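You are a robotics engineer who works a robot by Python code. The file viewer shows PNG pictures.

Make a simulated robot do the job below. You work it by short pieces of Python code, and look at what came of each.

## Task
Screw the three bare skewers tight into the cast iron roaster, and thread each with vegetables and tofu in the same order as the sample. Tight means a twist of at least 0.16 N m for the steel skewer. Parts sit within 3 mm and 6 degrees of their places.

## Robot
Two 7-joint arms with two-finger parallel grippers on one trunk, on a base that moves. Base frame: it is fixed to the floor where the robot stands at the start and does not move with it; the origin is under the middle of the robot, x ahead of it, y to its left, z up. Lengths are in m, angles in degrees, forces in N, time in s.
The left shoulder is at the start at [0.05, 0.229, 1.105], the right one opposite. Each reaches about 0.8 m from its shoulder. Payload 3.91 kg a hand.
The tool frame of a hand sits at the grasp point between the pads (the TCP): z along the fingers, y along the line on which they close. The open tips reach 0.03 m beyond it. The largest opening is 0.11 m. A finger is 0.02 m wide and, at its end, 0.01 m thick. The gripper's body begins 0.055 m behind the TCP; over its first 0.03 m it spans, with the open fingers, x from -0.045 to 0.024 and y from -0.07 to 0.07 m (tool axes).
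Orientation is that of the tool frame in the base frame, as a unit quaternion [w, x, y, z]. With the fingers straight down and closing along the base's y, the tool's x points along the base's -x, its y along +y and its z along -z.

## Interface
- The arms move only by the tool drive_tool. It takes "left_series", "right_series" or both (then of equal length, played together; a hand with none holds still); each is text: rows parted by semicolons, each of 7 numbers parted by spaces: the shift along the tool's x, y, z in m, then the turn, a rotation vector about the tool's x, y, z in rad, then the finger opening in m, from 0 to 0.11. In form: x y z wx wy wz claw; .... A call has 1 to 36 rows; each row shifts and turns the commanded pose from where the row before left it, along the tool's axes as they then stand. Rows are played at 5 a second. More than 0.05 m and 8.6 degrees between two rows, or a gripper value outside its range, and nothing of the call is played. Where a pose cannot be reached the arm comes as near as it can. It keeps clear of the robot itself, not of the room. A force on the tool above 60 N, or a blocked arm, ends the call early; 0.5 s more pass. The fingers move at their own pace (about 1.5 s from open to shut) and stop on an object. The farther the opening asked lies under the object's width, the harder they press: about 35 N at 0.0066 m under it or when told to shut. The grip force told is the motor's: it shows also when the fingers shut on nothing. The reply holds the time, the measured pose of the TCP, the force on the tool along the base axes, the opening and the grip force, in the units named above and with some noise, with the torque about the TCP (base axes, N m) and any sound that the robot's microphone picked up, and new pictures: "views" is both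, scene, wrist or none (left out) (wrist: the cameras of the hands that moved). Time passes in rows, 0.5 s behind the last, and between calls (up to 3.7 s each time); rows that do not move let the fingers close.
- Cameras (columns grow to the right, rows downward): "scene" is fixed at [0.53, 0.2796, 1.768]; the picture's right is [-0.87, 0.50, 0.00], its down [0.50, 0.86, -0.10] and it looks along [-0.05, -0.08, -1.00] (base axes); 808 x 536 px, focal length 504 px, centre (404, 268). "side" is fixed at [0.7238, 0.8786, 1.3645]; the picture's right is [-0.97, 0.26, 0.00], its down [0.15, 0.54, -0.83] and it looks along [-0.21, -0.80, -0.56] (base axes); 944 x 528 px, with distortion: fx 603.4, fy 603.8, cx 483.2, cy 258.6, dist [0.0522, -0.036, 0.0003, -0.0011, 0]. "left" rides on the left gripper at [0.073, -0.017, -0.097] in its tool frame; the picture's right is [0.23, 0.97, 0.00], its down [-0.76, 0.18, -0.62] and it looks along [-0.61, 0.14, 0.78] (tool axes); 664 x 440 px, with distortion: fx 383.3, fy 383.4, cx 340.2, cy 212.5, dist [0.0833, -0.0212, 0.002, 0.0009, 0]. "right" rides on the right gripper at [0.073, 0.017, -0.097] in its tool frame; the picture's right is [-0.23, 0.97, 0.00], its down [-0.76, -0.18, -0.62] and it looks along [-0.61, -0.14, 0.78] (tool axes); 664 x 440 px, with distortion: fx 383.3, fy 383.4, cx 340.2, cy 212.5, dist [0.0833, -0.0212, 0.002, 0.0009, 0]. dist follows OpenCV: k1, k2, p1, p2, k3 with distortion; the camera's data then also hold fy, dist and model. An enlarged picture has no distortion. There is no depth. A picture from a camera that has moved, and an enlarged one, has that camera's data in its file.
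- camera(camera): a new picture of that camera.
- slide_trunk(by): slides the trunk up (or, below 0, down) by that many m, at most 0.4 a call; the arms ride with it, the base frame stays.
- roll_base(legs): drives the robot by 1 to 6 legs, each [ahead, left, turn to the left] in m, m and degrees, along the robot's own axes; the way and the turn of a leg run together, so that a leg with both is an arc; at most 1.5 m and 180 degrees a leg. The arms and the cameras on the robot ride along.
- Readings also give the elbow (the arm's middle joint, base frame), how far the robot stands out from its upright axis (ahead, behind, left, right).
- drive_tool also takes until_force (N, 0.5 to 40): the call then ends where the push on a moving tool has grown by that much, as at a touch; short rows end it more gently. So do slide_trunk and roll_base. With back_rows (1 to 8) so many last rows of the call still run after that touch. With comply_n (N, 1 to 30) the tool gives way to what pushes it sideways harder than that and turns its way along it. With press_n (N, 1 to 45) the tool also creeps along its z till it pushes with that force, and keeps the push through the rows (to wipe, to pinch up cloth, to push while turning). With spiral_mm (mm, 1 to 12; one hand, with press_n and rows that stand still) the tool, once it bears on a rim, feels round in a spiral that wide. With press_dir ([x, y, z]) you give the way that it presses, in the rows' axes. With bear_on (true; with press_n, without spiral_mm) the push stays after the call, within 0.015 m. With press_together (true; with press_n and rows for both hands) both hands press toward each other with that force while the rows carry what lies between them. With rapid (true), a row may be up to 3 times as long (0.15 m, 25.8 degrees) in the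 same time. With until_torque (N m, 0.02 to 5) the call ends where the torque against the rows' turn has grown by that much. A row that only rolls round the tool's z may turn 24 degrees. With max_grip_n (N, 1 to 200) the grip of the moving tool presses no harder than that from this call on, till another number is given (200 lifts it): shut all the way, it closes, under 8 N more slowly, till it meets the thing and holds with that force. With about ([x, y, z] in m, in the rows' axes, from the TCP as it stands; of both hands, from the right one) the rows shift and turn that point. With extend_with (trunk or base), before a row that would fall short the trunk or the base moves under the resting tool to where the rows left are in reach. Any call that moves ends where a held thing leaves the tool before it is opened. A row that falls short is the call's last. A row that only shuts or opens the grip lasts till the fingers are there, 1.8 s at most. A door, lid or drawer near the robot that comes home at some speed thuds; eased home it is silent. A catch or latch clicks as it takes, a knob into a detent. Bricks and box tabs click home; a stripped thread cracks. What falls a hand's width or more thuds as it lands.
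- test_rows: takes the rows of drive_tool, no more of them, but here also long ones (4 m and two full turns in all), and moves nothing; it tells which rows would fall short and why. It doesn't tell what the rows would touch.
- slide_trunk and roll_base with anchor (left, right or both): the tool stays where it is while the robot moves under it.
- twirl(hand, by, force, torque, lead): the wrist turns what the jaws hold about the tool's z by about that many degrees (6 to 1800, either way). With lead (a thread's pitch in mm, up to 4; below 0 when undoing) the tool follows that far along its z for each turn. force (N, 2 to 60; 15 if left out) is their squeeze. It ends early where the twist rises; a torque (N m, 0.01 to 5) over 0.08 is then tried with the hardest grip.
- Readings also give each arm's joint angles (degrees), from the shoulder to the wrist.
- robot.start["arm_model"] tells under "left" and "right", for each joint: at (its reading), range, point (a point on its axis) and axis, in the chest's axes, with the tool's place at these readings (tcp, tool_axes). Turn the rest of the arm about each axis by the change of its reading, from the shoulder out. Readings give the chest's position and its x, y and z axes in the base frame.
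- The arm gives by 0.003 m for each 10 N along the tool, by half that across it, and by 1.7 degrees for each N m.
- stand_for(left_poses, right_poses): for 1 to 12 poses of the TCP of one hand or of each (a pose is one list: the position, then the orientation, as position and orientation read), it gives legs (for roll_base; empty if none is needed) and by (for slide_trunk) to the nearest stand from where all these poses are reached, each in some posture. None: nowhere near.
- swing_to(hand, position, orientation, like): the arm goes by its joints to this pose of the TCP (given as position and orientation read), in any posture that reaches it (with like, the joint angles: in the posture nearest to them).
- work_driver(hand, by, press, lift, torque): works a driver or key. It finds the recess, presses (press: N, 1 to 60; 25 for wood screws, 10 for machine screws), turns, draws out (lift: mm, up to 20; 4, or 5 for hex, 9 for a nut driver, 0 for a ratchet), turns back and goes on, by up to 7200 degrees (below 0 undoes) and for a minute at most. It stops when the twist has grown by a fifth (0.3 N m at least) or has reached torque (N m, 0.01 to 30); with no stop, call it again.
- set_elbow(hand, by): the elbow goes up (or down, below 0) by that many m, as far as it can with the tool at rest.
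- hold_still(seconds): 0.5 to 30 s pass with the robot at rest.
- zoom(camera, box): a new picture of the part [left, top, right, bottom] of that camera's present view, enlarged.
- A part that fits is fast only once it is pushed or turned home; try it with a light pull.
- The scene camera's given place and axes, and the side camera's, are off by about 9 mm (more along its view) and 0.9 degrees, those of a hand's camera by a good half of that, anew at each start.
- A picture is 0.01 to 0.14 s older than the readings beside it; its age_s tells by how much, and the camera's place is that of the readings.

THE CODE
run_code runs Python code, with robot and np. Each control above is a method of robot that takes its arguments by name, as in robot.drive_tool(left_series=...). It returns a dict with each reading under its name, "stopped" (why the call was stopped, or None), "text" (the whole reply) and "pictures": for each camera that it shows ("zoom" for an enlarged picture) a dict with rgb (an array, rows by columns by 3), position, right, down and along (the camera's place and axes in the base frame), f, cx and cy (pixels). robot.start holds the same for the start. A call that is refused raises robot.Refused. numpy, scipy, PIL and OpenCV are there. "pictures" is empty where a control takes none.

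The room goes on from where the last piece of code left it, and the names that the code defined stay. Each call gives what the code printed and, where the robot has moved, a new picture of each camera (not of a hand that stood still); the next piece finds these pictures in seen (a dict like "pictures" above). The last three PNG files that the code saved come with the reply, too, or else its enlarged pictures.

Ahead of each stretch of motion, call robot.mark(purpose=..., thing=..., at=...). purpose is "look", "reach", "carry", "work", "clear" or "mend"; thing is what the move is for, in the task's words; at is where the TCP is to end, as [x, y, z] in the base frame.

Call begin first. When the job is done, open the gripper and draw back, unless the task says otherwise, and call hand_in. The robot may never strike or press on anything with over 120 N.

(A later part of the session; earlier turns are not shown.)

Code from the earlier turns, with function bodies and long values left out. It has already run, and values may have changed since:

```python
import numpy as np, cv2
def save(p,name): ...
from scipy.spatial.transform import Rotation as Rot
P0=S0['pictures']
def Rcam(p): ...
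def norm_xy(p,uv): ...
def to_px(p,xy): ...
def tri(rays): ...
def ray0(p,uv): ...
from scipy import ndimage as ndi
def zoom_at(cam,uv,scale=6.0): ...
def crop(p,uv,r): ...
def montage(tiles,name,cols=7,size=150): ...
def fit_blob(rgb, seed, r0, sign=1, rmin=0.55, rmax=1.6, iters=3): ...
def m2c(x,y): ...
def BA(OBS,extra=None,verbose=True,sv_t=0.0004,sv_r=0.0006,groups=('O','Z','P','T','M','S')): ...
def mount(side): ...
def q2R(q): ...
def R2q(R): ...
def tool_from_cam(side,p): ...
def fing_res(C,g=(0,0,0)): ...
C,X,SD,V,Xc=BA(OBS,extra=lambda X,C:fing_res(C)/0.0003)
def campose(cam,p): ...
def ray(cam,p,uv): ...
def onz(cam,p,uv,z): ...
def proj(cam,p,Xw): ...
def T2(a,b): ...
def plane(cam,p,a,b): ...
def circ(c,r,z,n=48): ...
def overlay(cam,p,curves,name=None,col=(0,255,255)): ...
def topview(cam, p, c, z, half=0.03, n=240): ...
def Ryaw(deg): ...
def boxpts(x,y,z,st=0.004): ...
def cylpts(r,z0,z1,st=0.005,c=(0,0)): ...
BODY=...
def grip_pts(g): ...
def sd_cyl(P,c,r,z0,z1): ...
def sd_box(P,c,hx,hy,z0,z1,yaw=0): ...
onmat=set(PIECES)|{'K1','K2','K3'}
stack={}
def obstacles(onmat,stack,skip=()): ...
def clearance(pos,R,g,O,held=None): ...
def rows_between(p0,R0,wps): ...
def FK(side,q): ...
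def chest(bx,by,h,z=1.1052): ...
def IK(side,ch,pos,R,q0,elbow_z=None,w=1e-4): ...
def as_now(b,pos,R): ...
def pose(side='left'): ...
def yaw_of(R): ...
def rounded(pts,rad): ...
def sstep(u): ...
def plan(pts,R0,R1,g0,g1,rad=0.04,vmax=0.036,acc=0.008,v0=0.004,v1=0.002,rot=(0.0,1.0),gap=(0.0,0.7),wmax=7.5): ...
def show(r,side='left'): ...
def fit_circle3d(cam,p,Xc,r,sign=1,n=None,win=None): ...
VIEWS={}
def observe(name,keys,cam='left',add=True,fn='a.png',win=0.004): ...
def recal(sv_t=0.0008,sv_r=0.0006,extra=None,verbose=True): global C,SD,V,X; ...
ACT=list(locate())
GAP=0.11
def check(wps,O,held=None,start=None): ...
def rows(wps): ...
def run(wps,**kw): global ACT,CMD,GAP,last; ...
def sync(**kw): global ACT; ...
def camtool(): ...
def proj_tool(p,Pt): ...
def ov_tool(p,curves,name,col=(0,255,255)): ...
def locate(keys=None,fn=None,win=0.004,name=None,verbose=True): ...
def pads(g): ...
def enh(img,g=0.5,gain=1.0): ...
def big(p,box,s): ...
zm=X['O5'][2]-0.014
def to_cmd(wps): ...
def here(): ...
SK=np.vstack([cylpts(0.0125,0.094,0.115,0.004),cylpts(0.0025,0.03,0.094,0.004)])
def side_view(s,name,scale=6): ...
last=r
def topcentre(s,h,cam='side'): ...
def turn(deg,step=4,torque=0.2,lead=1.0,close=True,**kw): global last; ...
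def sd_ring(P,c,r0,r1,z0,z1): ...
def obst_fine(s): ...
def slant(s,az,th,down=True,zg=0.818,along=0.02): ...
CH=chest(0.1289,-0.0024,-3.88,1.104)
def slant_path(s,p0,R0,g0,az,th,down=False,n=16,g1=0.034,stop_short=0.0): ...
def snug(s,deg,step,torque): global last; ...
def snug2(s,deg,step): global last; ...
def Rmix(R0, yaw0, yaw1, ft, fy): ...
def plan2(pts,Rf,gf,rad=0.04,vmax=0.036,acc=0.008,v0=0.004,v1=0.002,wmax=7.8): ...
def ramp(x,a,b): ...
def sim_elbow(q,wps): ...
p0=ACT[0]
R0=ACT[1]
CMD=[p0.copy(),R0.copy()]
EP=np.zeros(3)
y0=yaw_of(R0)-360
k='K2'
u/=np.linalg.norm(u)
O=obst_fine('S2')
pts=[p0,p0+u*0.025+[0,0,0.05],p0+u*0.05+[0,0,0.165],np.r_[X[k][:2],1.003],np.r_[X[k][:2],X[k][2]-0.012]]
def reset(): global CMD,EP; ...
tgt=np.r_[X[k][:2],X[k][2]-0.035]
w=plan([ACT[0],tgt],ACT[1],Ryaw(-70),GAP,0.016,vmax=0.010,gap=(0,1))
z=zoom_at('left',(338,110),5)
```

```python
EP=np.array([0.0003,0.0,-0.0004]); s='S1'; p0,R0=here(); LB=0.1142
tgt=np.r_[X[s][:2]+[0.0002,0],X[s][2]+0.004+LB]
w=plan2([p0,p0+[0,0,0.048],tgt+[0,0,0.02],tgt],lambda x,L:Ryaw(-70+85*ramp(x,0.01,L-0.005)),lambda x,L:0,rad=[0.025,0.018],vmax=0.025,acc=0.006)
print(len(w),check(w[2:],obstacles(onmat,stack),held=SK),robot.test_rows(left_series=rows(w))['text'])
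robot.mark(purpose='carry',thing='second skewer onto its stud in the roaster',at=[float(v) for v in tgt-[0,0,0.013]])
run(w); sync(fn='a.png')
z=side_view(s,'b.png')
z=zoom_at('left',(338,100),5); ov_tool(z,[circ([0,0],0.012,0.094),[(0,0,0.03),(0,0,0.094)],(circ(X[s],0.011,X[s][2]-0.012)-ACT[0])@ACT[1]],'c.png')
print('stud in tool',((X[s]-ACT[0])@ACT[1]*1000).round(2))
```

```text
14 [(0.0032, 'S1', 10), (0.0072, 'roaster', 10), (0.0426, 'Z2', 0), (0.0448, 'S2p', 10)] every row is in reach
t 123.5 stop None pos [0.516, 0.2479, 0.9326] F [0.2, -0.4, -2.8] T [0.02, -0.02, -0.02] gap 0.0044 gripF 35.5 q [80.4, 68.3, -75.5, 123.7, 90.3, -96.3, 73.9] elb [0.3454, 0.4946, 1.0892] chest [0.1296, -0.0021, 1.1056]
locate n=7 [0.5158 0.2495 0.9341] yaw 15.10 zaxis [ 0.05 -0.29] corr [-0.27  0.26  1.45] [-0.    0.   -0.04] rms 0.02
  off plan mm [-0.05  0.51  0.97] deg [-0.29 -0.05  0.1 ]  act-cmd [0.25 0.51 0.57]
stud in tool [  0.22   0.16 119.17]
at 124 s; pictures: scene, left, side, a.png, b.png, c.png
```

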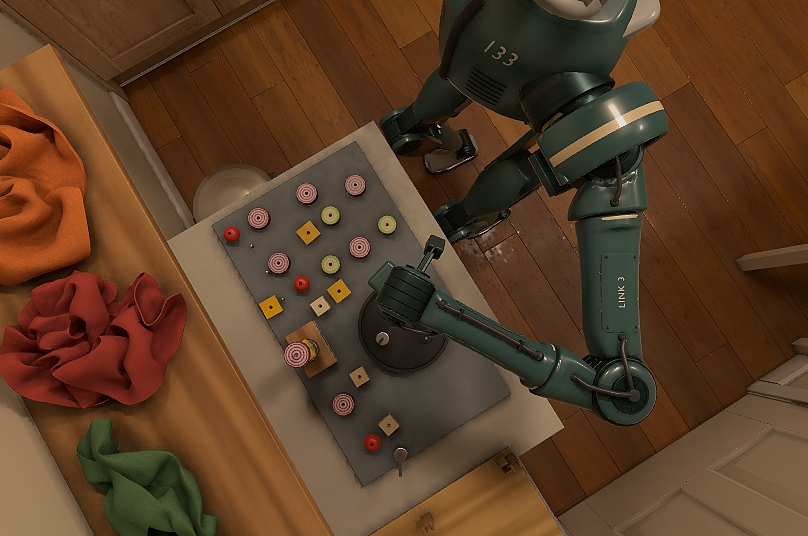

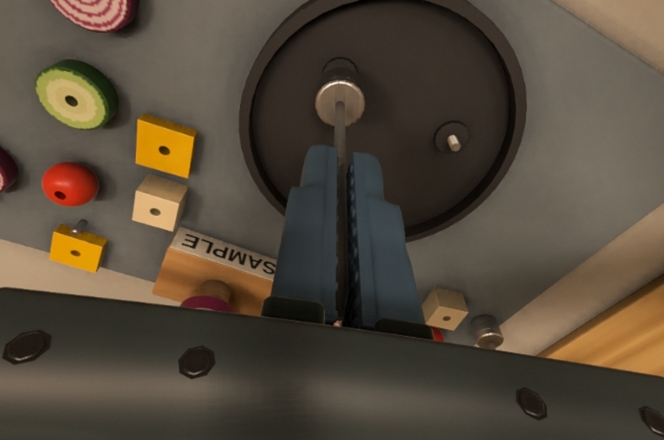

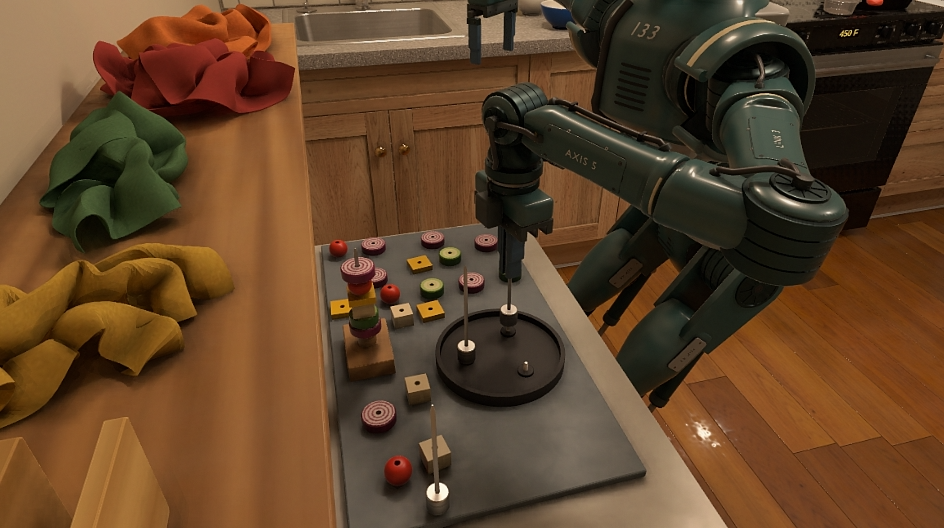

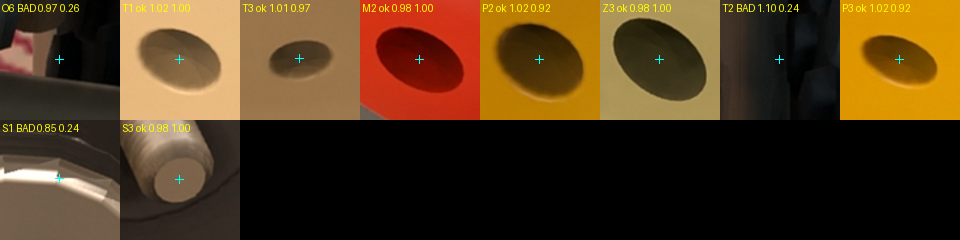

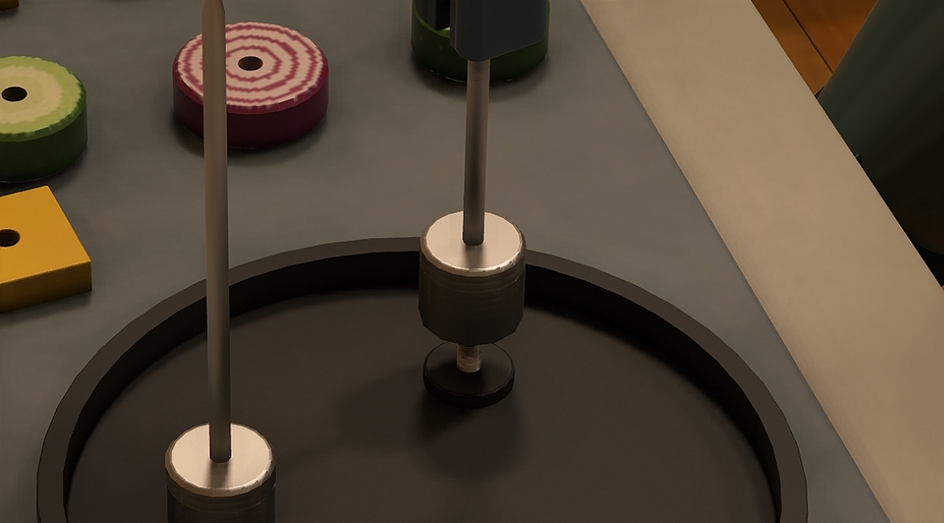

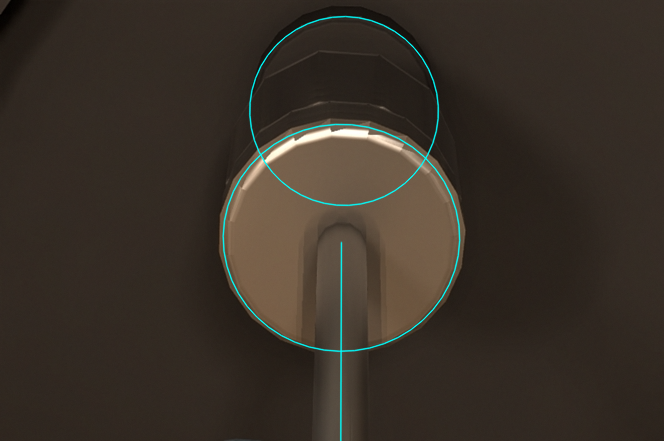

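```python
EP=np.array([0.0003,0.0003,0.0002]); CMD[1]=Rot.from_rotvec(np.radians([-0.24,-0.08,0.05])).as_matrix()@CMD[1]
p0,R0=here(); xy=X[s][:2]+[0.0001,0]
w=[(np.r_[xy,p0[2]-dz],Ryaw(15),0.0) for dz in (0.002,0.005,0.008,0.0105,0.012,0.013,0.014,0.015,0.016)]
run(w,until_force=3); sync(fn='a.png'); zA=side_view(s,'b.png'); print('collar bottom over boss',ACT[0][2]-LB-(X[s][2]-0.012)); print([l for l in last['text'].split('\n') if 'allow' in l])
```

```text
t 125.5 stop stopped in row 7 (left hand): the force on the tool changed by as much as was asked; the commanded pose now lies on the row's line, as far along as the tool got pos [0.5148, 0.2484, 0.9203] F [-0.3, -1.2, 0.1] T [-0.17, -0.19, -0.01] gap 0.0044 gripF 34.7 q [78.9, 68.2, -76.4, 124.0, 88.3, -95.1, 74.1] elb [0.3427, 0.4956, 1.0851] chest [0.1295, -0.0022, 1.1056]
locate n=7 [0.5158 0.2488 0.9204] yaw 14.91 zaxis [0.06 0.13] corr [-0.16  0.04 -0.02] [ 0.02  0.05 -0.06] rms 0.06
  off plan mm [-0.2   0.   -0.07] deg [ 0.02  0.05 -0.06]  act-cmd [-0.2   0.   -0.07]
collar bottom over boss 0.003270687540184558
["left joints allow a turn about the tool's z of: [240.0, -90.0]"]
at 125 s; pictures: scene, left, side, a.png, b.png
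```

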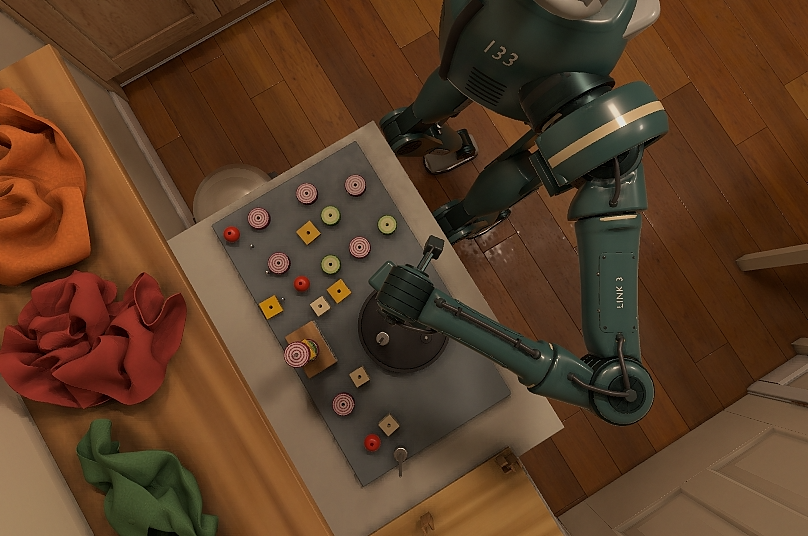

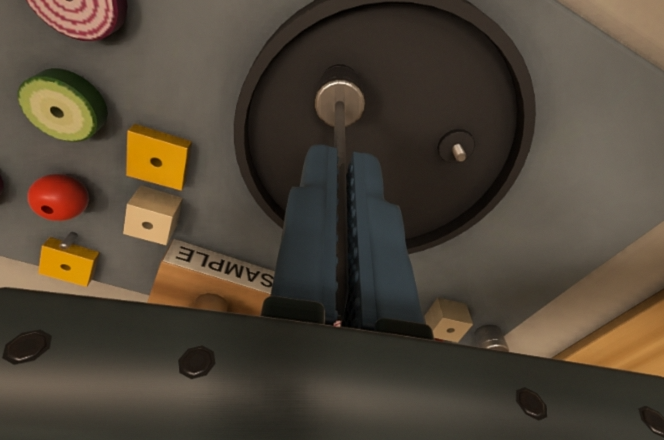

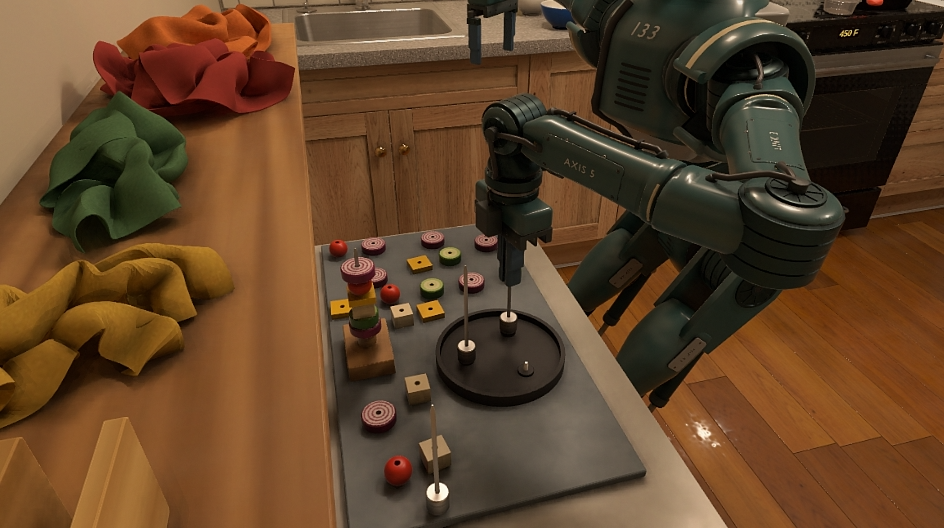

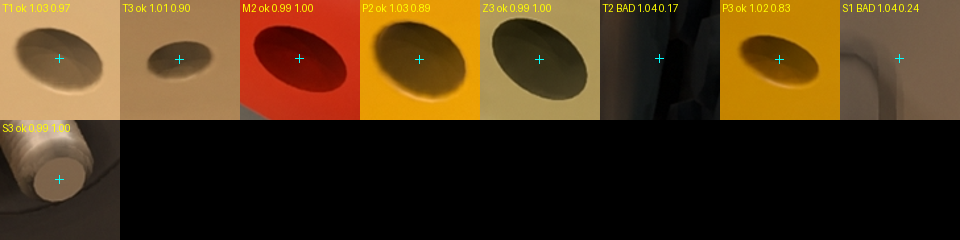

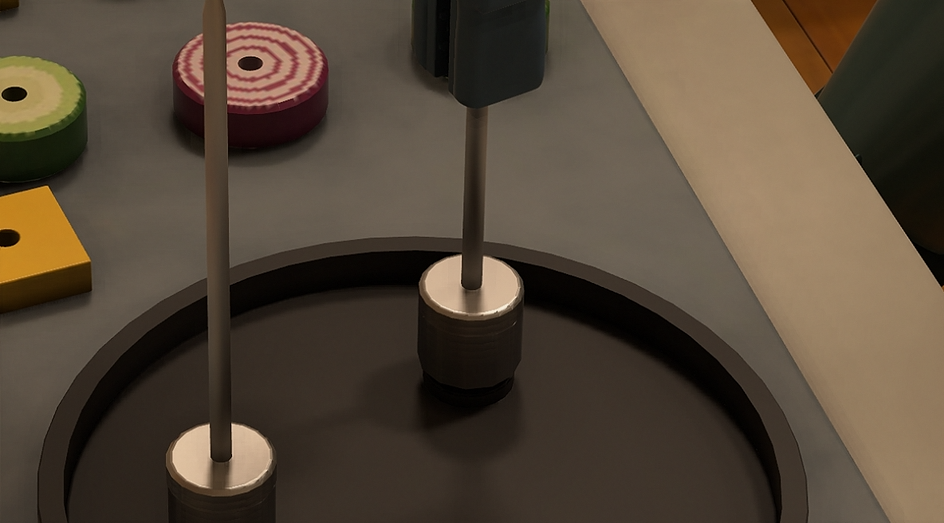

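```python
def roll_rows(deg,g,lead=0.0,mx=22.0):
    n=int(np.ceil(abs(deg)/mx))+1; wt=np.ones(n); wt[0]=wt[-1]=0.5; a=deg*wt/wt.sum()
    return ['0 0 %.6f 0 0 %.5f %.4f'%(lead*1e-3*x/360,np.radians(x),g) for x in a]
def stroke(back,fwd):
    global last
    rws=(['0 0 0 0 0 0 0.013']+roll_rows(-back,0.013,mx=23.5)+['0 0 0 0 0 0 0'] if back else [])+roll_rows(fwd,0,1.0)
    r=robot.drive_tool(left_series='; '.join(rws)); last=r; show(r); return r
def collar_drop(zref,s):
    z=zoom_at('side',proj('side',P0['side'],X[s]+[0,0,0.02])[0],6); q=proj('side',zref,np.r_[X[s][:2],0.827])[0].astype(int)
    g=lambda p:cv2.Canny(cv2.GaussianBlur(p['rgb'],(0,0),1),20,50).astype(np.float32)
    a=cv2.GaussianBlur(g(zref),(0,0),1.5)[q[1]-12:q[1]+45,q[0]-62:q[0]+62]; b=cv2.GaussianBlur(g(z),(0,0),1.5)[q[1]-22:q[1]+65,q[0]-72:q[0]+72]
    m=cv2.matchTemplate(b,a,cv2.TM_CCOEFF_NORMED); i,j=np.unravel_index(m.argmax(),m.shape); d=0.5*(m[i-1,j]-m[i+1,j])/(m[i-1,j]-2*m[i,j]+m[i+1,j])
    sc_=(proj('side',zref,np.r_[X[s][:2],0.824])-proj('side',zref,np.r_[X[s][:2],0.827]))[0,1]/3
    print('collar dropped %.2f mm, side shift %d px, match %.2f'%((i+d-10)/sc_,j-10,m.max())); return z
robot.mark(purpose='work',thing='screw the second skewer tight',at=[float(X[s][0]),float(X[s][1]),0.917])
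stroke(0,220); z=collar_drop(zA,s); save(z,'b.png')
```

```text
t 128.1 stop None pos [0.516, 0.2478, 0.9212] F [-1.2, 0.7, -0.7] T [-0.18, -0.22, 0.02] gap 0.0044 gripF 35.2 q [78.1, 68.2, -75.5, 124.0, 88.2, -95.3, -145.6] elb [0.3448, 0.4921, 1.0859] chest [0.1294, -0.0021, 1.1058]
collar dropped 0.61 mm, side shift 0 px, match 0.91
at 128 s; pictures: scene, left, side, b.png
```

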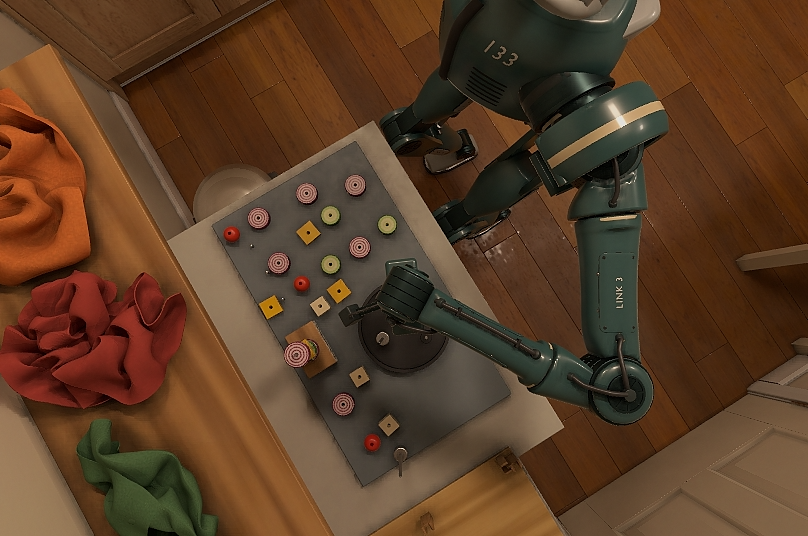

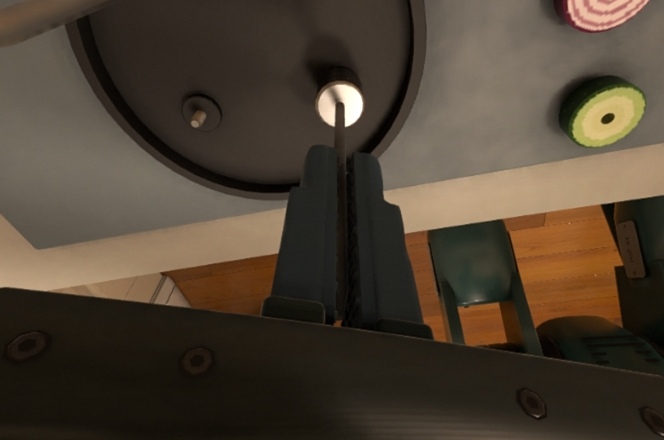

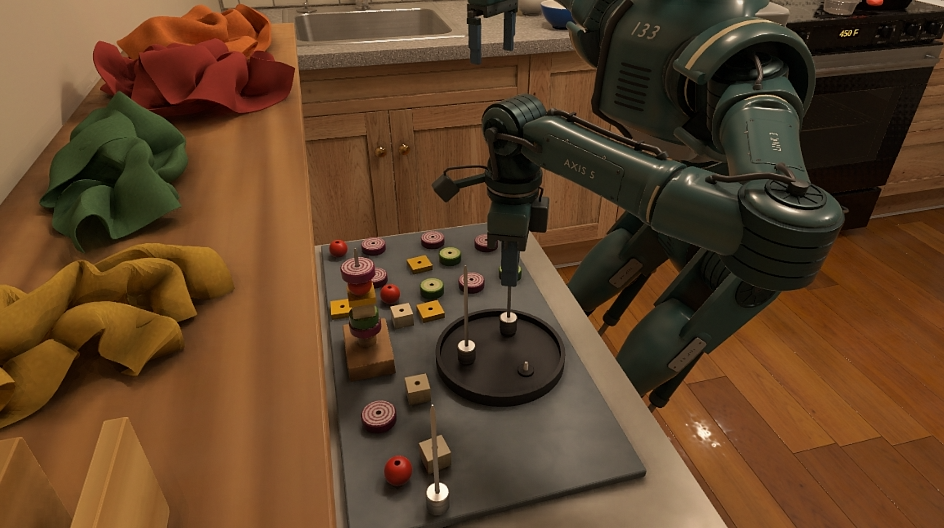

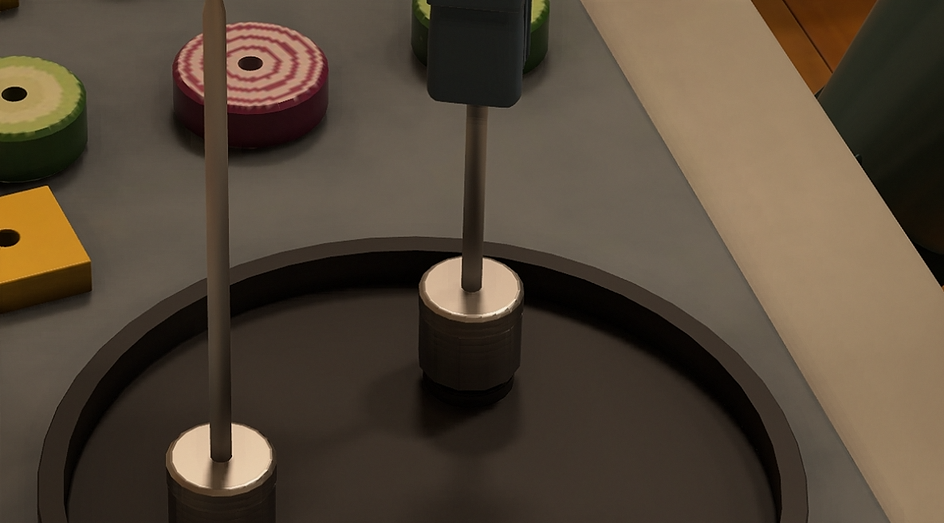

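```python
p,R=pose(); wv=R.T@np.radians([-0.25,-0.3,0])
def stroke(back,fwd,fix=None):
    global last
    rws=(['0 0 0 0 0 0 0.013']+roll_rows(-back,0.013,mx=23.5)+['0 0 0 0 0 0 0'] if back else [])+roll_rows(fwd,0,1.0)
    if fix is not None: rws[0]='0 0 0 %.5f %.5f 0 0.013'%(fix[0],fix[1]); rws.insert(1,'0 0 0 0 0 0 0.013')
    r=robot.drive_tool(left_series='; '.join(rws)); last=r; show(r); return r
stroke(290,290,fix=wv); z=collar_drop(zA,s)
stroke(290,290); z=collar_drop(zA,s); save(z,'b.png')
```

```text
t 135.5 stop None pos [0.5146, 0.2494, 0.9187] F [0.2, 0.0, 2.1] T [0.02, 0.06, 0.04] gap 0.0044 gripF 35.4 q [77.8, 68.4, -75.6, 124.1, 88.0, -95.0, -145.7] elb [0.3447, 0.4964, 1.0841] chest [0.1284, -0.003, 1.1052]
collar dropped 1.46 mm, side shift 0 px, match 0.94
t 142.9 stop None pos [0.5154, 0.2482, 0.917] F [-0.5, 0.2, 0.1] T [0.07, -0.04, 0.04] gap 0.0044 gripF 34.6 q [77.1, 68.3, -75.4, 124.0, 87.5, -94.7, -146.0] elb [0.3455, 0.4929, 1.0825] chest [0.1287, -0.0024, 1.1078]
collar dropped 2.25 mm, side shift 0 px, match 0.85
at 143 s; pictures: scene, side, b.png
```

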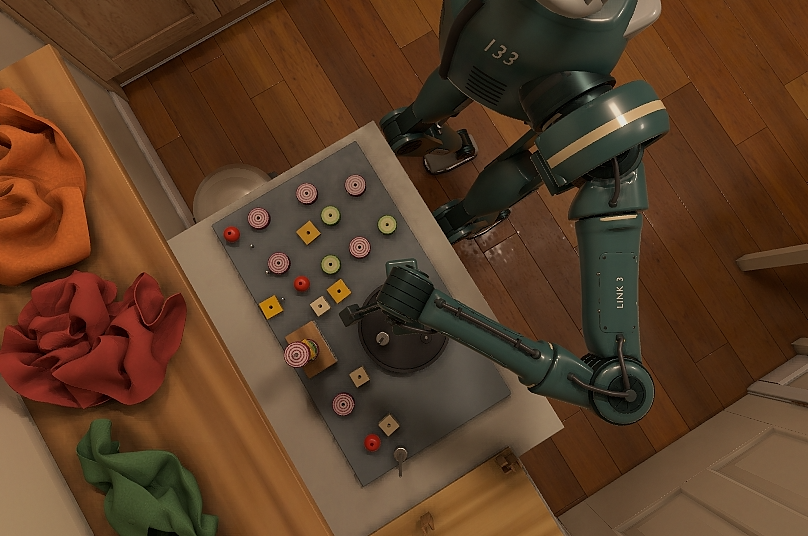

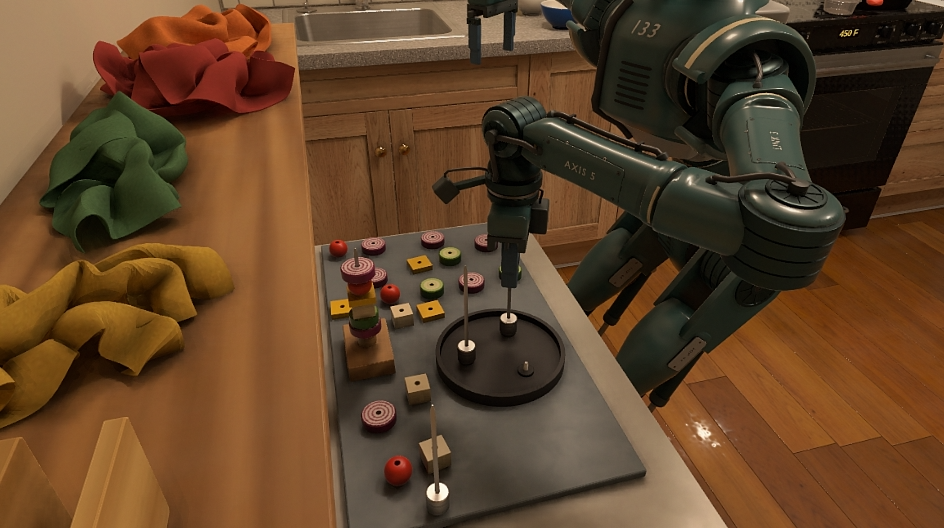

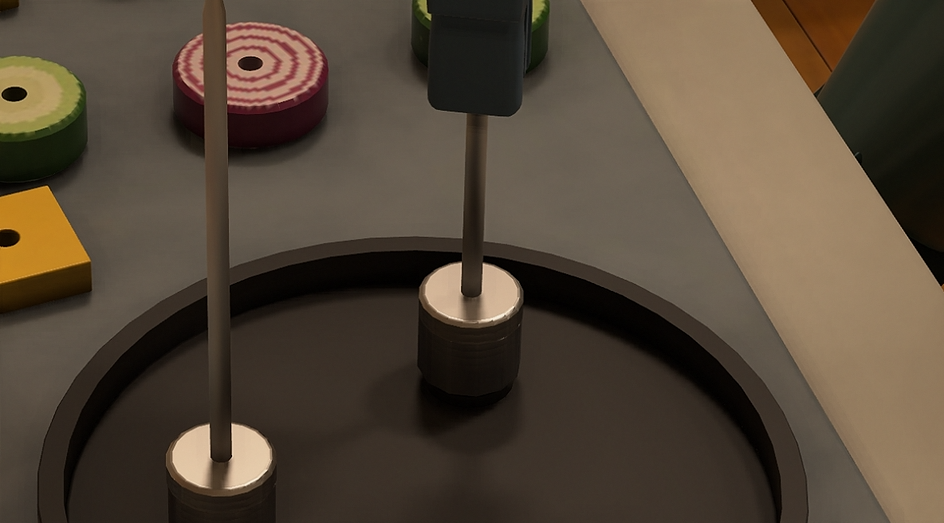

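```python
for ss,st in [('S1',{'S2':[]}),('S3',{'S1':[],'S2':[]})]:
    sv=dict(stack); stack.update(st)
    for down,th in [(True,40),(False,46)]:
        q=np.array([60,70,-70,130,20,-90,100 if down else -80.])
        for az in (240,225,210,195,180,165,150,135,120,105,90):
            p,R=slant(ss,az,th,down); q,e,pts=IK('left',CH,p,R,q,elbow_z=1.06)
            print(ss,down,az,[(round(d,3),k) for d,k in clearance(p,R,0.034,obst_fine(ss)) if k not in('collar','floor','mat',ss)][:2],q.round(0),round(e,3),pts[3].round(2))
    stack.clear(); stack.update(sv)
```

```text
S1 True 240 [(0.014, 'rim'), (0.025, 'Z2')] [  78.   47. -105.  129.   48. -112.  148.] 0.0 [0.43 0.42 1.05]
S1 True 225 [(0.011, 'rim'), (0.029, 'Z2')] [  79.   52. -109.  136.   38. -105.  136.] 0.0 [0.41 0.44 1.06]
S1 True 210 [(0.008, 'rim'), (0.045, 'S2p')] [  78.   60. -110.  141.   27.  -97.  122.] 0.0 [0.38 0.47 1.06]
S1 True 195 [(0.006, 'rim'), (0.041, 'S2p')] [  73.   70. -108.  144.   19.  -84.  105.] 0.0 [0.33 0.5  1.06]
S1 True 180 [(0.004, 'rim'), (0.034, 'S2p')] [ 64.  79. -98. 144.  17. -68.  87.] 0.001 [0.28 0.52 1.07]
S1 True 165 [(0.004, 'rim'), (0.029, 'S2p')] [ 54.  87. -87. 142.  22. -50.  69.] 0.0 [0.24 0.53 1.08]
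S1 True 150 [(0.005, 'rim'), (0.027, 'S2p')] [ 62.  91. -95. 138.  37. -35.  44.] 0.0 [0.23 0.53 1.1 ]
S1 True 135 [(0.004, 'rim'), (0.028, 'S2p')] [  81.   93. -110.  132.   67.  -28.    3.] 0.0 [0.22 0.53 1.1 ]
S1 True 120 [(0.004, 'rim'), (0.029, 'S2p')] [  91.   91. -118.  125.   97.  -32.  -35.] 0.0 [0.23 0.53 1.09]
S1 True 105 [(0.005, 'rim'), (0.011, 'S2')] [  78.   88. -103.  118.  115.  -41.  -61.] 0.0 [0.25 0.53 1.09]
S1 True 90 [(-0.001, 'S2'), (0.006, 'rim')] [ 60.  83. -81. 110. 120. -55. -76.] 0.0 [0.27 0.52 1.08]
S1 False 240 [(0.013, 'rim'), (0.034, 'S2p')] [  80.   43. -111.  128.   46. -115.  -28.] 0.0 [0.44 0.4  1.06]
S1 False 225 [(0.01, 'rim'), (0.04, 'S2p')] [  81.   48. -115.  135.   34. -110.  -39.] 0.0 [0.42 0.43 1.06]
S1 False 210 [(0.007, 'rim'), (0.045, 'S2p')] [  80.   56. -117.  141.   20. -101.  -53.] 0.0 [0.39 0.46 1.06]
S1 False 195 [(0.005, 'rim'), (0.041, 'S2p')] [  76.   67. -116.  144.    9.  -87.  -69.] 0.002 [0.34 0.49 1.06]
S1 False 180 [(0.004, 'rim'), (0.034, 'S2p')] [  67.   79. -108.  144.    4.  -67.  -86.] 0.005 [0.28 0.52 1.07]
S1 False 165 [(0.004, 'rim'), (0.029, 'S2p')] [  61.   88. -101.  143.    7.  -47. -101.] 0.0 [0.24 0.53 1.09]
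S1 False 150 [(0.004, 'rim'), (0.027, 'S2p')] [  81.   94. -118.  138.   23.  -28. -128.] 0.0 [0.21 0.53 1.1 ]
S1 False 135 [(0.004, 'rim'), (0.028, 'S2p')] [  22.   95.  -58.  131.   62.  -14. -172.] 0.0 [0.22 0.53 1.12]
S1 False 120 [(0.004, 'rim'), (0.029, 'S2p')] [ 37.  93. -69. 124. -67.  24. -52.] 0.0 [0.22 0.53 1.11]
S1 False 105 [(0.005, 'rim'), (0.017, 'S2')] [ 30.  88. -57. 116. -55.  40. -72.] 0.0 [0.24 0.53 1.09]
S1 False 90 [(-0.001, 'S2'), (0.007, 'rim')] [ 34.  82. -56. 108. -55.  57. -83.] 0.0 [0.26 0.52 1.06]
S3 True 240 [(-0.002, 'S1'), (0.004, 'rim')] [  71.   66.  -97.  132.   38. -105.  133.] 0.0 [0.35 0.49 1.05]
S3 True 225 [(-0.001, 'S1'), (0.004, 'rim')] [ 69.  73. -98. 137.  29. -96. 120.] 0.0 [0.32 0.5  1.06]
S3 True 210 [(-0.002, 'S1'), (0.004, 'rim')] [ 58.  81. -90. 140.  22. -83. 106.] 0.0 [0.27 0.52 1.07]
S3 True 195 [(0.004, 'rim'), (0.009, 'S1')] [ 53.  89. -87. 141.  19. -66.  93.] 0.0 [0.24 0.53 1.09]
S3 True 180 [(0.004, 'rim'), (0.028, 'S1p')] [  99.   98. -131.  139.   24.  -50.   70.] 0.0 [0.19 0.53 1.09]
S3 True 165 [(0.005, 'rim'), (0.028, 'S1p')] [ 110.  107. -137.  135.   43.  -40.   36.] 0.0 [0.15 0.53 1.06]
S3 True 150 [(0.008, 'rim'), (0.027, 'S1p')] [ 111.  108. -134.  129.   69.  -35.   -0.] 0.0 [0.14 0.53 1.06]
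S3 True 135 [(0.01, 'rim'), (0.029, 'S1p')] [ 114.  107. -135.  122.   93.  -39.  -33.] 0.0 [0.15 0.53 1.06]
S3 True 120 [(0.014, 'rim'), (0.034, 'S1p')] [ 121.  103. -140.  115.  109.  -48.  -57.] 0.0 [0.17 0.53 1.06]
S3 True 105 [(0.011, 'rim'), (0.029, 'S2p')] [ 127.   96. -147.  107.  121.  -55.  -76.] 0.0 [0.21 0.53 1.08]
S3 True 90 [(0.008, 'rim'), (0.027, 'S2p')] [ 102.   87. -126.  100.  131.  -61.  -93.] 0.0 [0.25 0.53 1.1 ]
S3 False 240 [(-0.002, 'S1'), (0.004, 'rim')] [  73.   62. -104.  132.   33. -109.  -43.] 0.0 [0.37 0.48 1.05]
S3 False 225 [(-0.001, 'S1'), (0.004, 'rim')] [  73.   69. -107.  138.   22. -100.  -55.] 0.0 [0.33 0.5  1.06]
S3 False 210 [(-0.002, 'S1'), (0.005, 'rim')] [  63.   79. -100.  141.   12.  -86.  -69.] 0.0 [0.28 0.52 1.07]
S3 False 195 [(0.004, 'rim'), (0.015, 'S1')] [ 57.  89. -97. 142.   7. -67. -81.] 0.0 [0.24 0.53 1.09]
S3 False 180 [(0.004, 'rim'), (0.028, 'S1p')] [ 103.  101. -139.  140.   10.  -47. -103.] 0.0 [0.17 0.53 1.08]
S3 False 165 [(0.005, 'rim'), (0.028, 'S1p')] [ 107.  109. -138.  135.   32.  -32. -138.] 0.0 [0.13 0.52 1.06]
S3 False 150 [(0.007, 'rim'), (0.027, 'S1p')] [  77.  105. -111.  129.   63.  -16. -172.] 0.0 [0.15 0.53 1.11]
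S3 False 135 [(0.01, 'rim'), (0.029, 'S1p')] [ 100.  106. -127.  121.  -74.   29.  -46.] 0.0 [0.15 0.53 1.08]
S3 False 120 [(0.013, 'rim'), (0.034, 'S1p')] [ 117.  104. -139.  113.  -61.   44.  -68.] 0.0 [0.17 0.53 1.06]
S3 False 105 [(0.01, 'rim'), (0.029, 'S2p')] [ 124.   97. -147.  104.  -50.   54.  -85.] 0.0 [0.2  0.53 1.08]
S3 False 90 [(0.007, 'rim'), (0.027, 'S2p')] [  97.   87. -124.   96.  -41.   62. -101.] 0.0 [0.25 0.53 1.1 ]
at 143 s; pictures: none, as the robot has not moved
```

```python
stroke(300,275); z=collar_drop(zA,s); save(z,'b.png'); stack[s]=[]; sync(fn='a.png')
```

```text
t 150.2 stop None pos [0.516, 0.2487, 0.9156] F [-0.6, -3.0, 1.9] T [0.05, -0.05, 0.08] gap 0.0049 gripF 34.8 q [78.0, 68.5, -76.8, 124.0, 87.5, -94.0, -121.2] elb [0.3439, 0.4958, 1.0865] chest [0.1285, -0.0027, 1.1078]
collar dropped 3.03 mm, side shift 0 px, match 0.88
locate n=3 [0.5161 0.2487 0.9164] yaw -179.24 zaxis [0.03 0.07] corr [-0.1   0.25 -0.23] [0.09 0.   0.7 ] rms 0.04
  off plan mm [ 0.39 -0.09 -4.02] deg [-1.5000e-01 -2.8000e-01  1.6585e+02]  act-cmd [ 0.19 -0.09 -4.09]
at 150 s; pictures: scene, left, side, b.png, a.png
```

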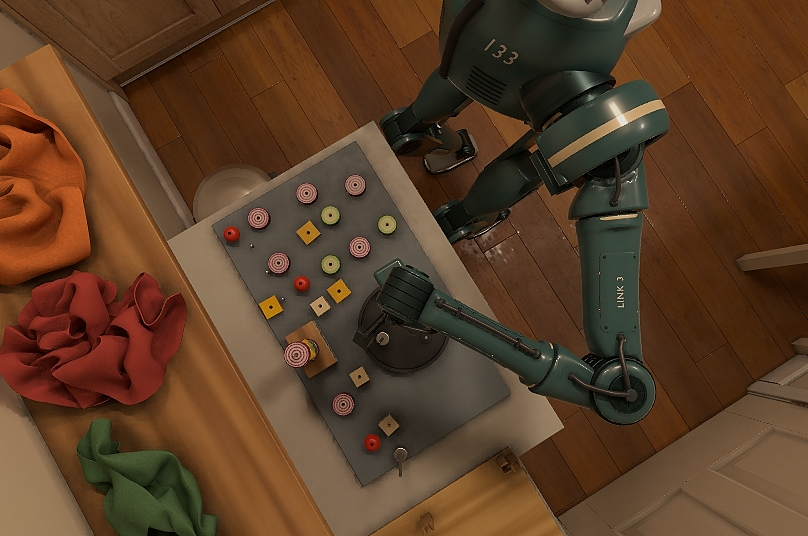

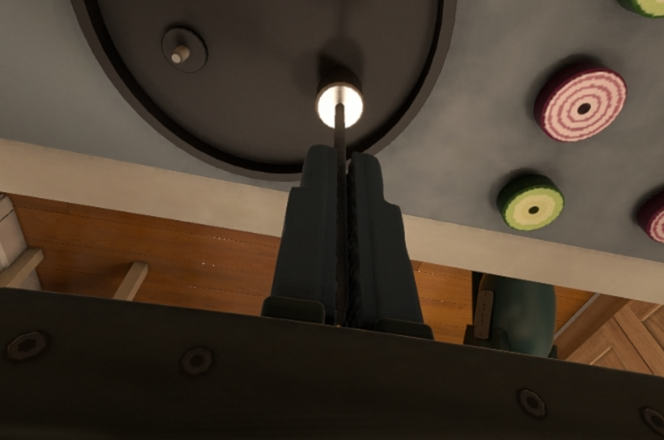

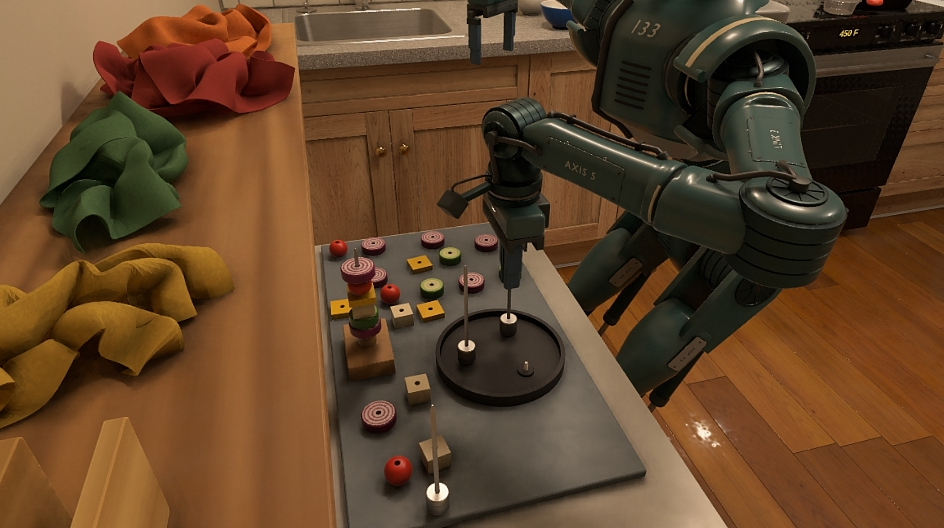

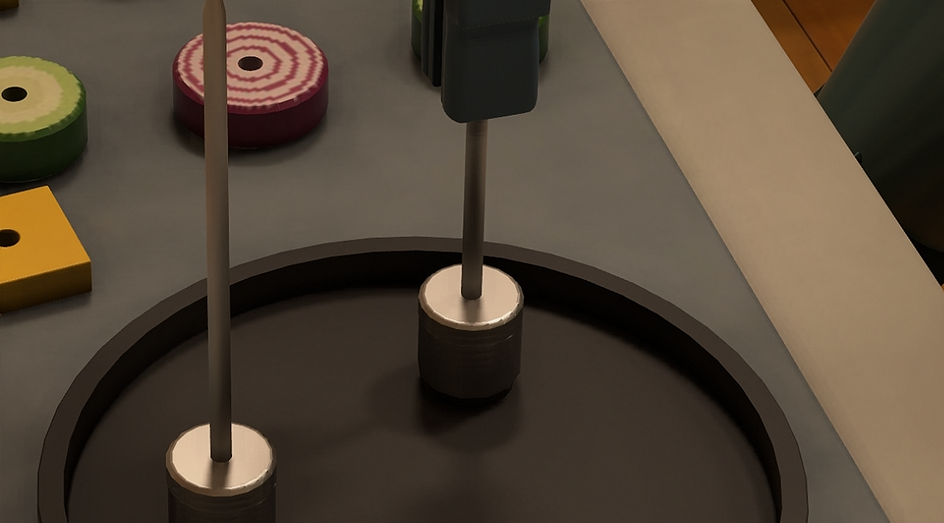

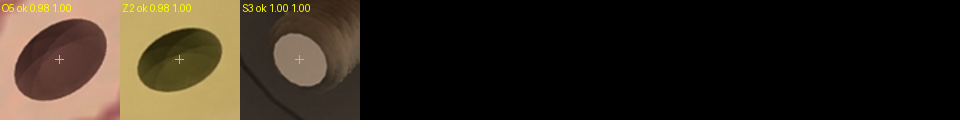

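```python
def to_collar(s,az,extra=30,th=40):
    p0=ACT[0].copy(); y0=yaw_of(pose()[1]); y0=y0-360 if y0>90 else y0
    Rt=Ryaw(yaw_of(ACT[1])).T@ACT[1]; RY=lambda y:Ryaw(y)@Rt
    CMD[0]=p0.copy(); CMD[1]=RY(y0); w=[]
    if extra: w+=[(p0,RY(y0-extra/2),0.0),(p0,RY(y0-extra),0.0)]
    y=y0-extra; w.append((p0,RY(y),0.014)); y1=az-180-14; n=int(np.ceil((y1-y)/22))+1; wt=np.ones(n); wt[0]=.5; wt[-1]=.5
    for a in np.cumsum(wt)/wt.sum(): w.append((p0,RY(y+(y1-y)*a),0.014))
    return w+slant_path(s,p0,RY(y1),0.014,az,th,down=True,n=16,stop_short=0.008)
EP=np.zeros(3); w=to_collar(s,138); O=obst_fine(s); print(len(w),check(w[3:],O)); print(robot.test_rows(left_series=rows(w))['text'])
for (q,e),(p,R,g) in list(zip(sim_elbow(last['left_joint angles'],w),w))[::2]: print(p.round(3),q.round(0),e.round(2),[(round(d,3),k) for d,k in clearance(p,R,g,O)[:3]],round(sd_cyl(BODY@R.T+p,*O[s][1]).min(),3))
```

```text
27 [(0.0039, 'S1', 2), (0.0045, 'collar', 20), (0.0055, 'rim', 22), (0.0192, 'S2', 6)]
every row is in reach
[0.516 0.249 0.916] [  79.   68.  -77.  124.   88.  -95. -136.] [0.34 0.49 1.08] [(-0.002, 'S1'), (0.036, 'S2'), (0.062, 'collar')] 0.017
[0.516 0.249 0.916] [  79.   68.  -77.  124.   88.  -95. -151.] [0.34 0.49 1.08] [(0.004, 'S1'), (0.023, 'S2'), (0.062, 'collar')] 0.017
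[0.516 0.249 0.916] [  79.   68.  -76.  124.   88.  -95. -118.] [0.34 0.49 1.08] [(0.004, 'S1'), (0.049, 'S2'), (0.062, 'collar')] 0.017
[0.516 0.249 0.916] [ 78.  68. -76. 124.  88. -95. -74.] [0.34 0.49 1.08] [(0.004, 'S1'), (0.052, 'S2'), (0.062, 'collar')] 0.017
[0.516 0.249 0.916] [ 78.  68. -76. 124.  88. -95. -30.] [0.34 0.49 1.08] [(0.004, 'S1'), (0.021, 'S2'), (0.062, 'collar')] 0.017
[0.516 0.249 0.916] [ 78.  68. -76. 124.  88. -95.   3.] [0.34 0.49 1.08] [(0.004, 'S1'), (0.019, 'S2'), (0.062, 'collar')] 0.017
[0.514 0.252 0.917] [ 77.  72. -75. 126.  88. -90.   3.] [0.33 0.5  1.08] [(0.006, 'S1'), (0.021, 'S2'), (0.062, 'collar')] 0.018
[0.511 0.257 0.915] [ 75.  79. -74. 130.  87. -80.   2.] [0.29 0.52 1.09] [(0.008, 'S1'), (0.024, 'S2'), (0.059, 'collar')] 0.018
[0.506 0.261 0.907] [ 72.  87. -76. 133.  84. -66.   2.] [0.25 0.53 1.1 ] [(0.01, 'S1'), (0.033, 'S2'), (0.051, 'collar')] 0.016
[0.504 0.262 0.893] [ 68.  93. -80. 136.  80. -50.   3.] [0.22 0.53 1.11] [(0.011, 'S1'), (0.039, 'collar'), (0.045, 'S2')] 0.011
[0.504 0.261 0.877] [ 65.  96. -85. 136.  74. -38.   5.] [0.21 0.53 1.11] [(0.009, 'S1'), (0.023, 'collar'), (0.035, 'rim')] 0.009
[0.505 0.259 0.861] [ 63.  95. -88. 136.  68. -32.   8.] [0.21 0.53 1.11] [(0.009, 'collar'), (0.011, 'S1'), (0.02, 'rim')] 0.011
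[0.506 0.258 0.849] [ 62.  94. -89. 135.  64. -30.  11.] [0.21 0.53 1.11] [(0.005, 'collar'), (0.009, 'rim'), (0.01, 'S1')] 0.01
[0.506 0.258 0.841] [ 61.  93. -90. 134.  62. -29.  12.] [0.22 0.53 1.1 ] [(0.005, 'collar'), (0.005, 'rim'), (0.01, 'S1')] 0.01
at 150 s; pictures: scene, side
```

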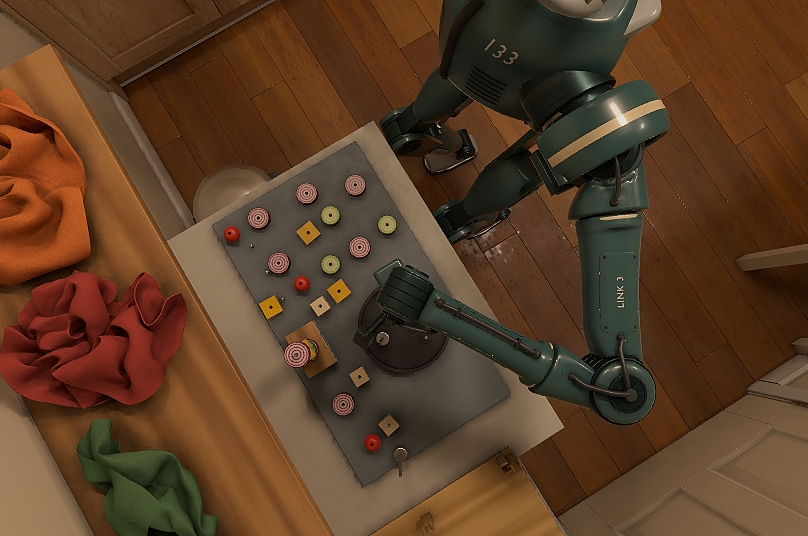

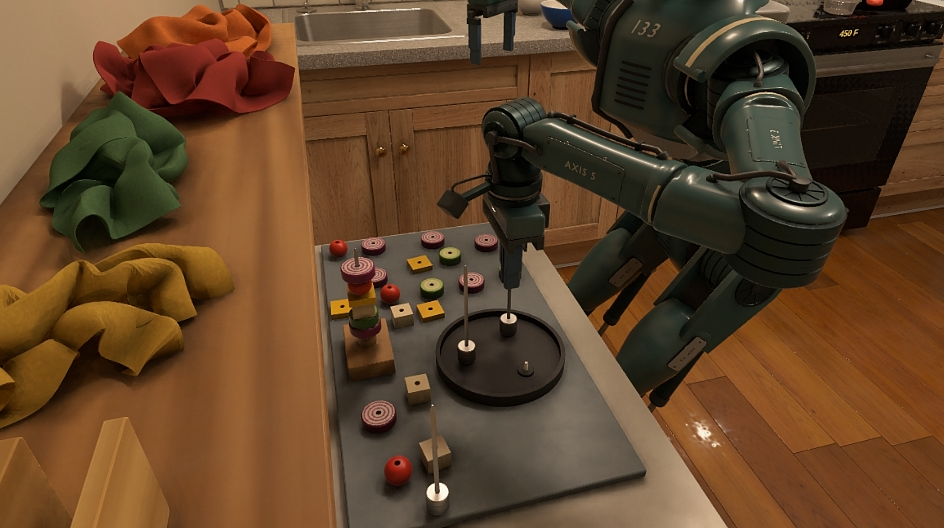

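```python
robot.mark(purpose='work',thing='seat the second skewer and take its collar to tighten it',at=[float(v) for v in slant(s,138,40,True)[0]])
run(w); sync(fn='a.png'); z=side_view(s,'b.png',3)
print(((np.r_[X[s][:2],0.818]-ACT[0])@ACT[1]*1000).round(2))
zl=zoom_at('left',(340,200),3); zl['rgb']=enh(zl['rgb'],.6,1.2); ov_tool(zl,[(circ(X[s],0.0125,h)-ACT[0])@ACT[1] for h in (0.803,0.824)]+[(np.array([np.r_[X[s][:2],0.824],np.r_[X[s][:2],0.87]])-ACT[0])@ACT[1]],'c.png')
```

```text
t 156.0 stop None pos [0.5044, 0.2567, 0.8407] F [0.4, -0.2, 0.7] T [0.0, -0.03, 0.02] gap 0.0341 gripF 0.0 q [58.0, 93.2, -87.8, 134.1, 59.5, -28.3, 14.3] elb [0.2186, 0.5321, 1.1047] chest [0.1286, -0.0038, 1.1066]
locate n=1 [0.5054 0.2574 0.8409] yaw -41.60 zaxis [ 27.7  -24.49] corr [-0.32 -0.4   0.73] [-0.03 -0.01 -0.02] rms 0.00
  off plan mm [-0.74 -0.25 -0.42] deg [-0.05 -0.21  0.4 ]  act-cmd [-0.74 -0.25 -0.42]
[ 4.66  0.55 26.04]
at 156 s; pictures: scene, left, side, a.png, b.png, c.png
```

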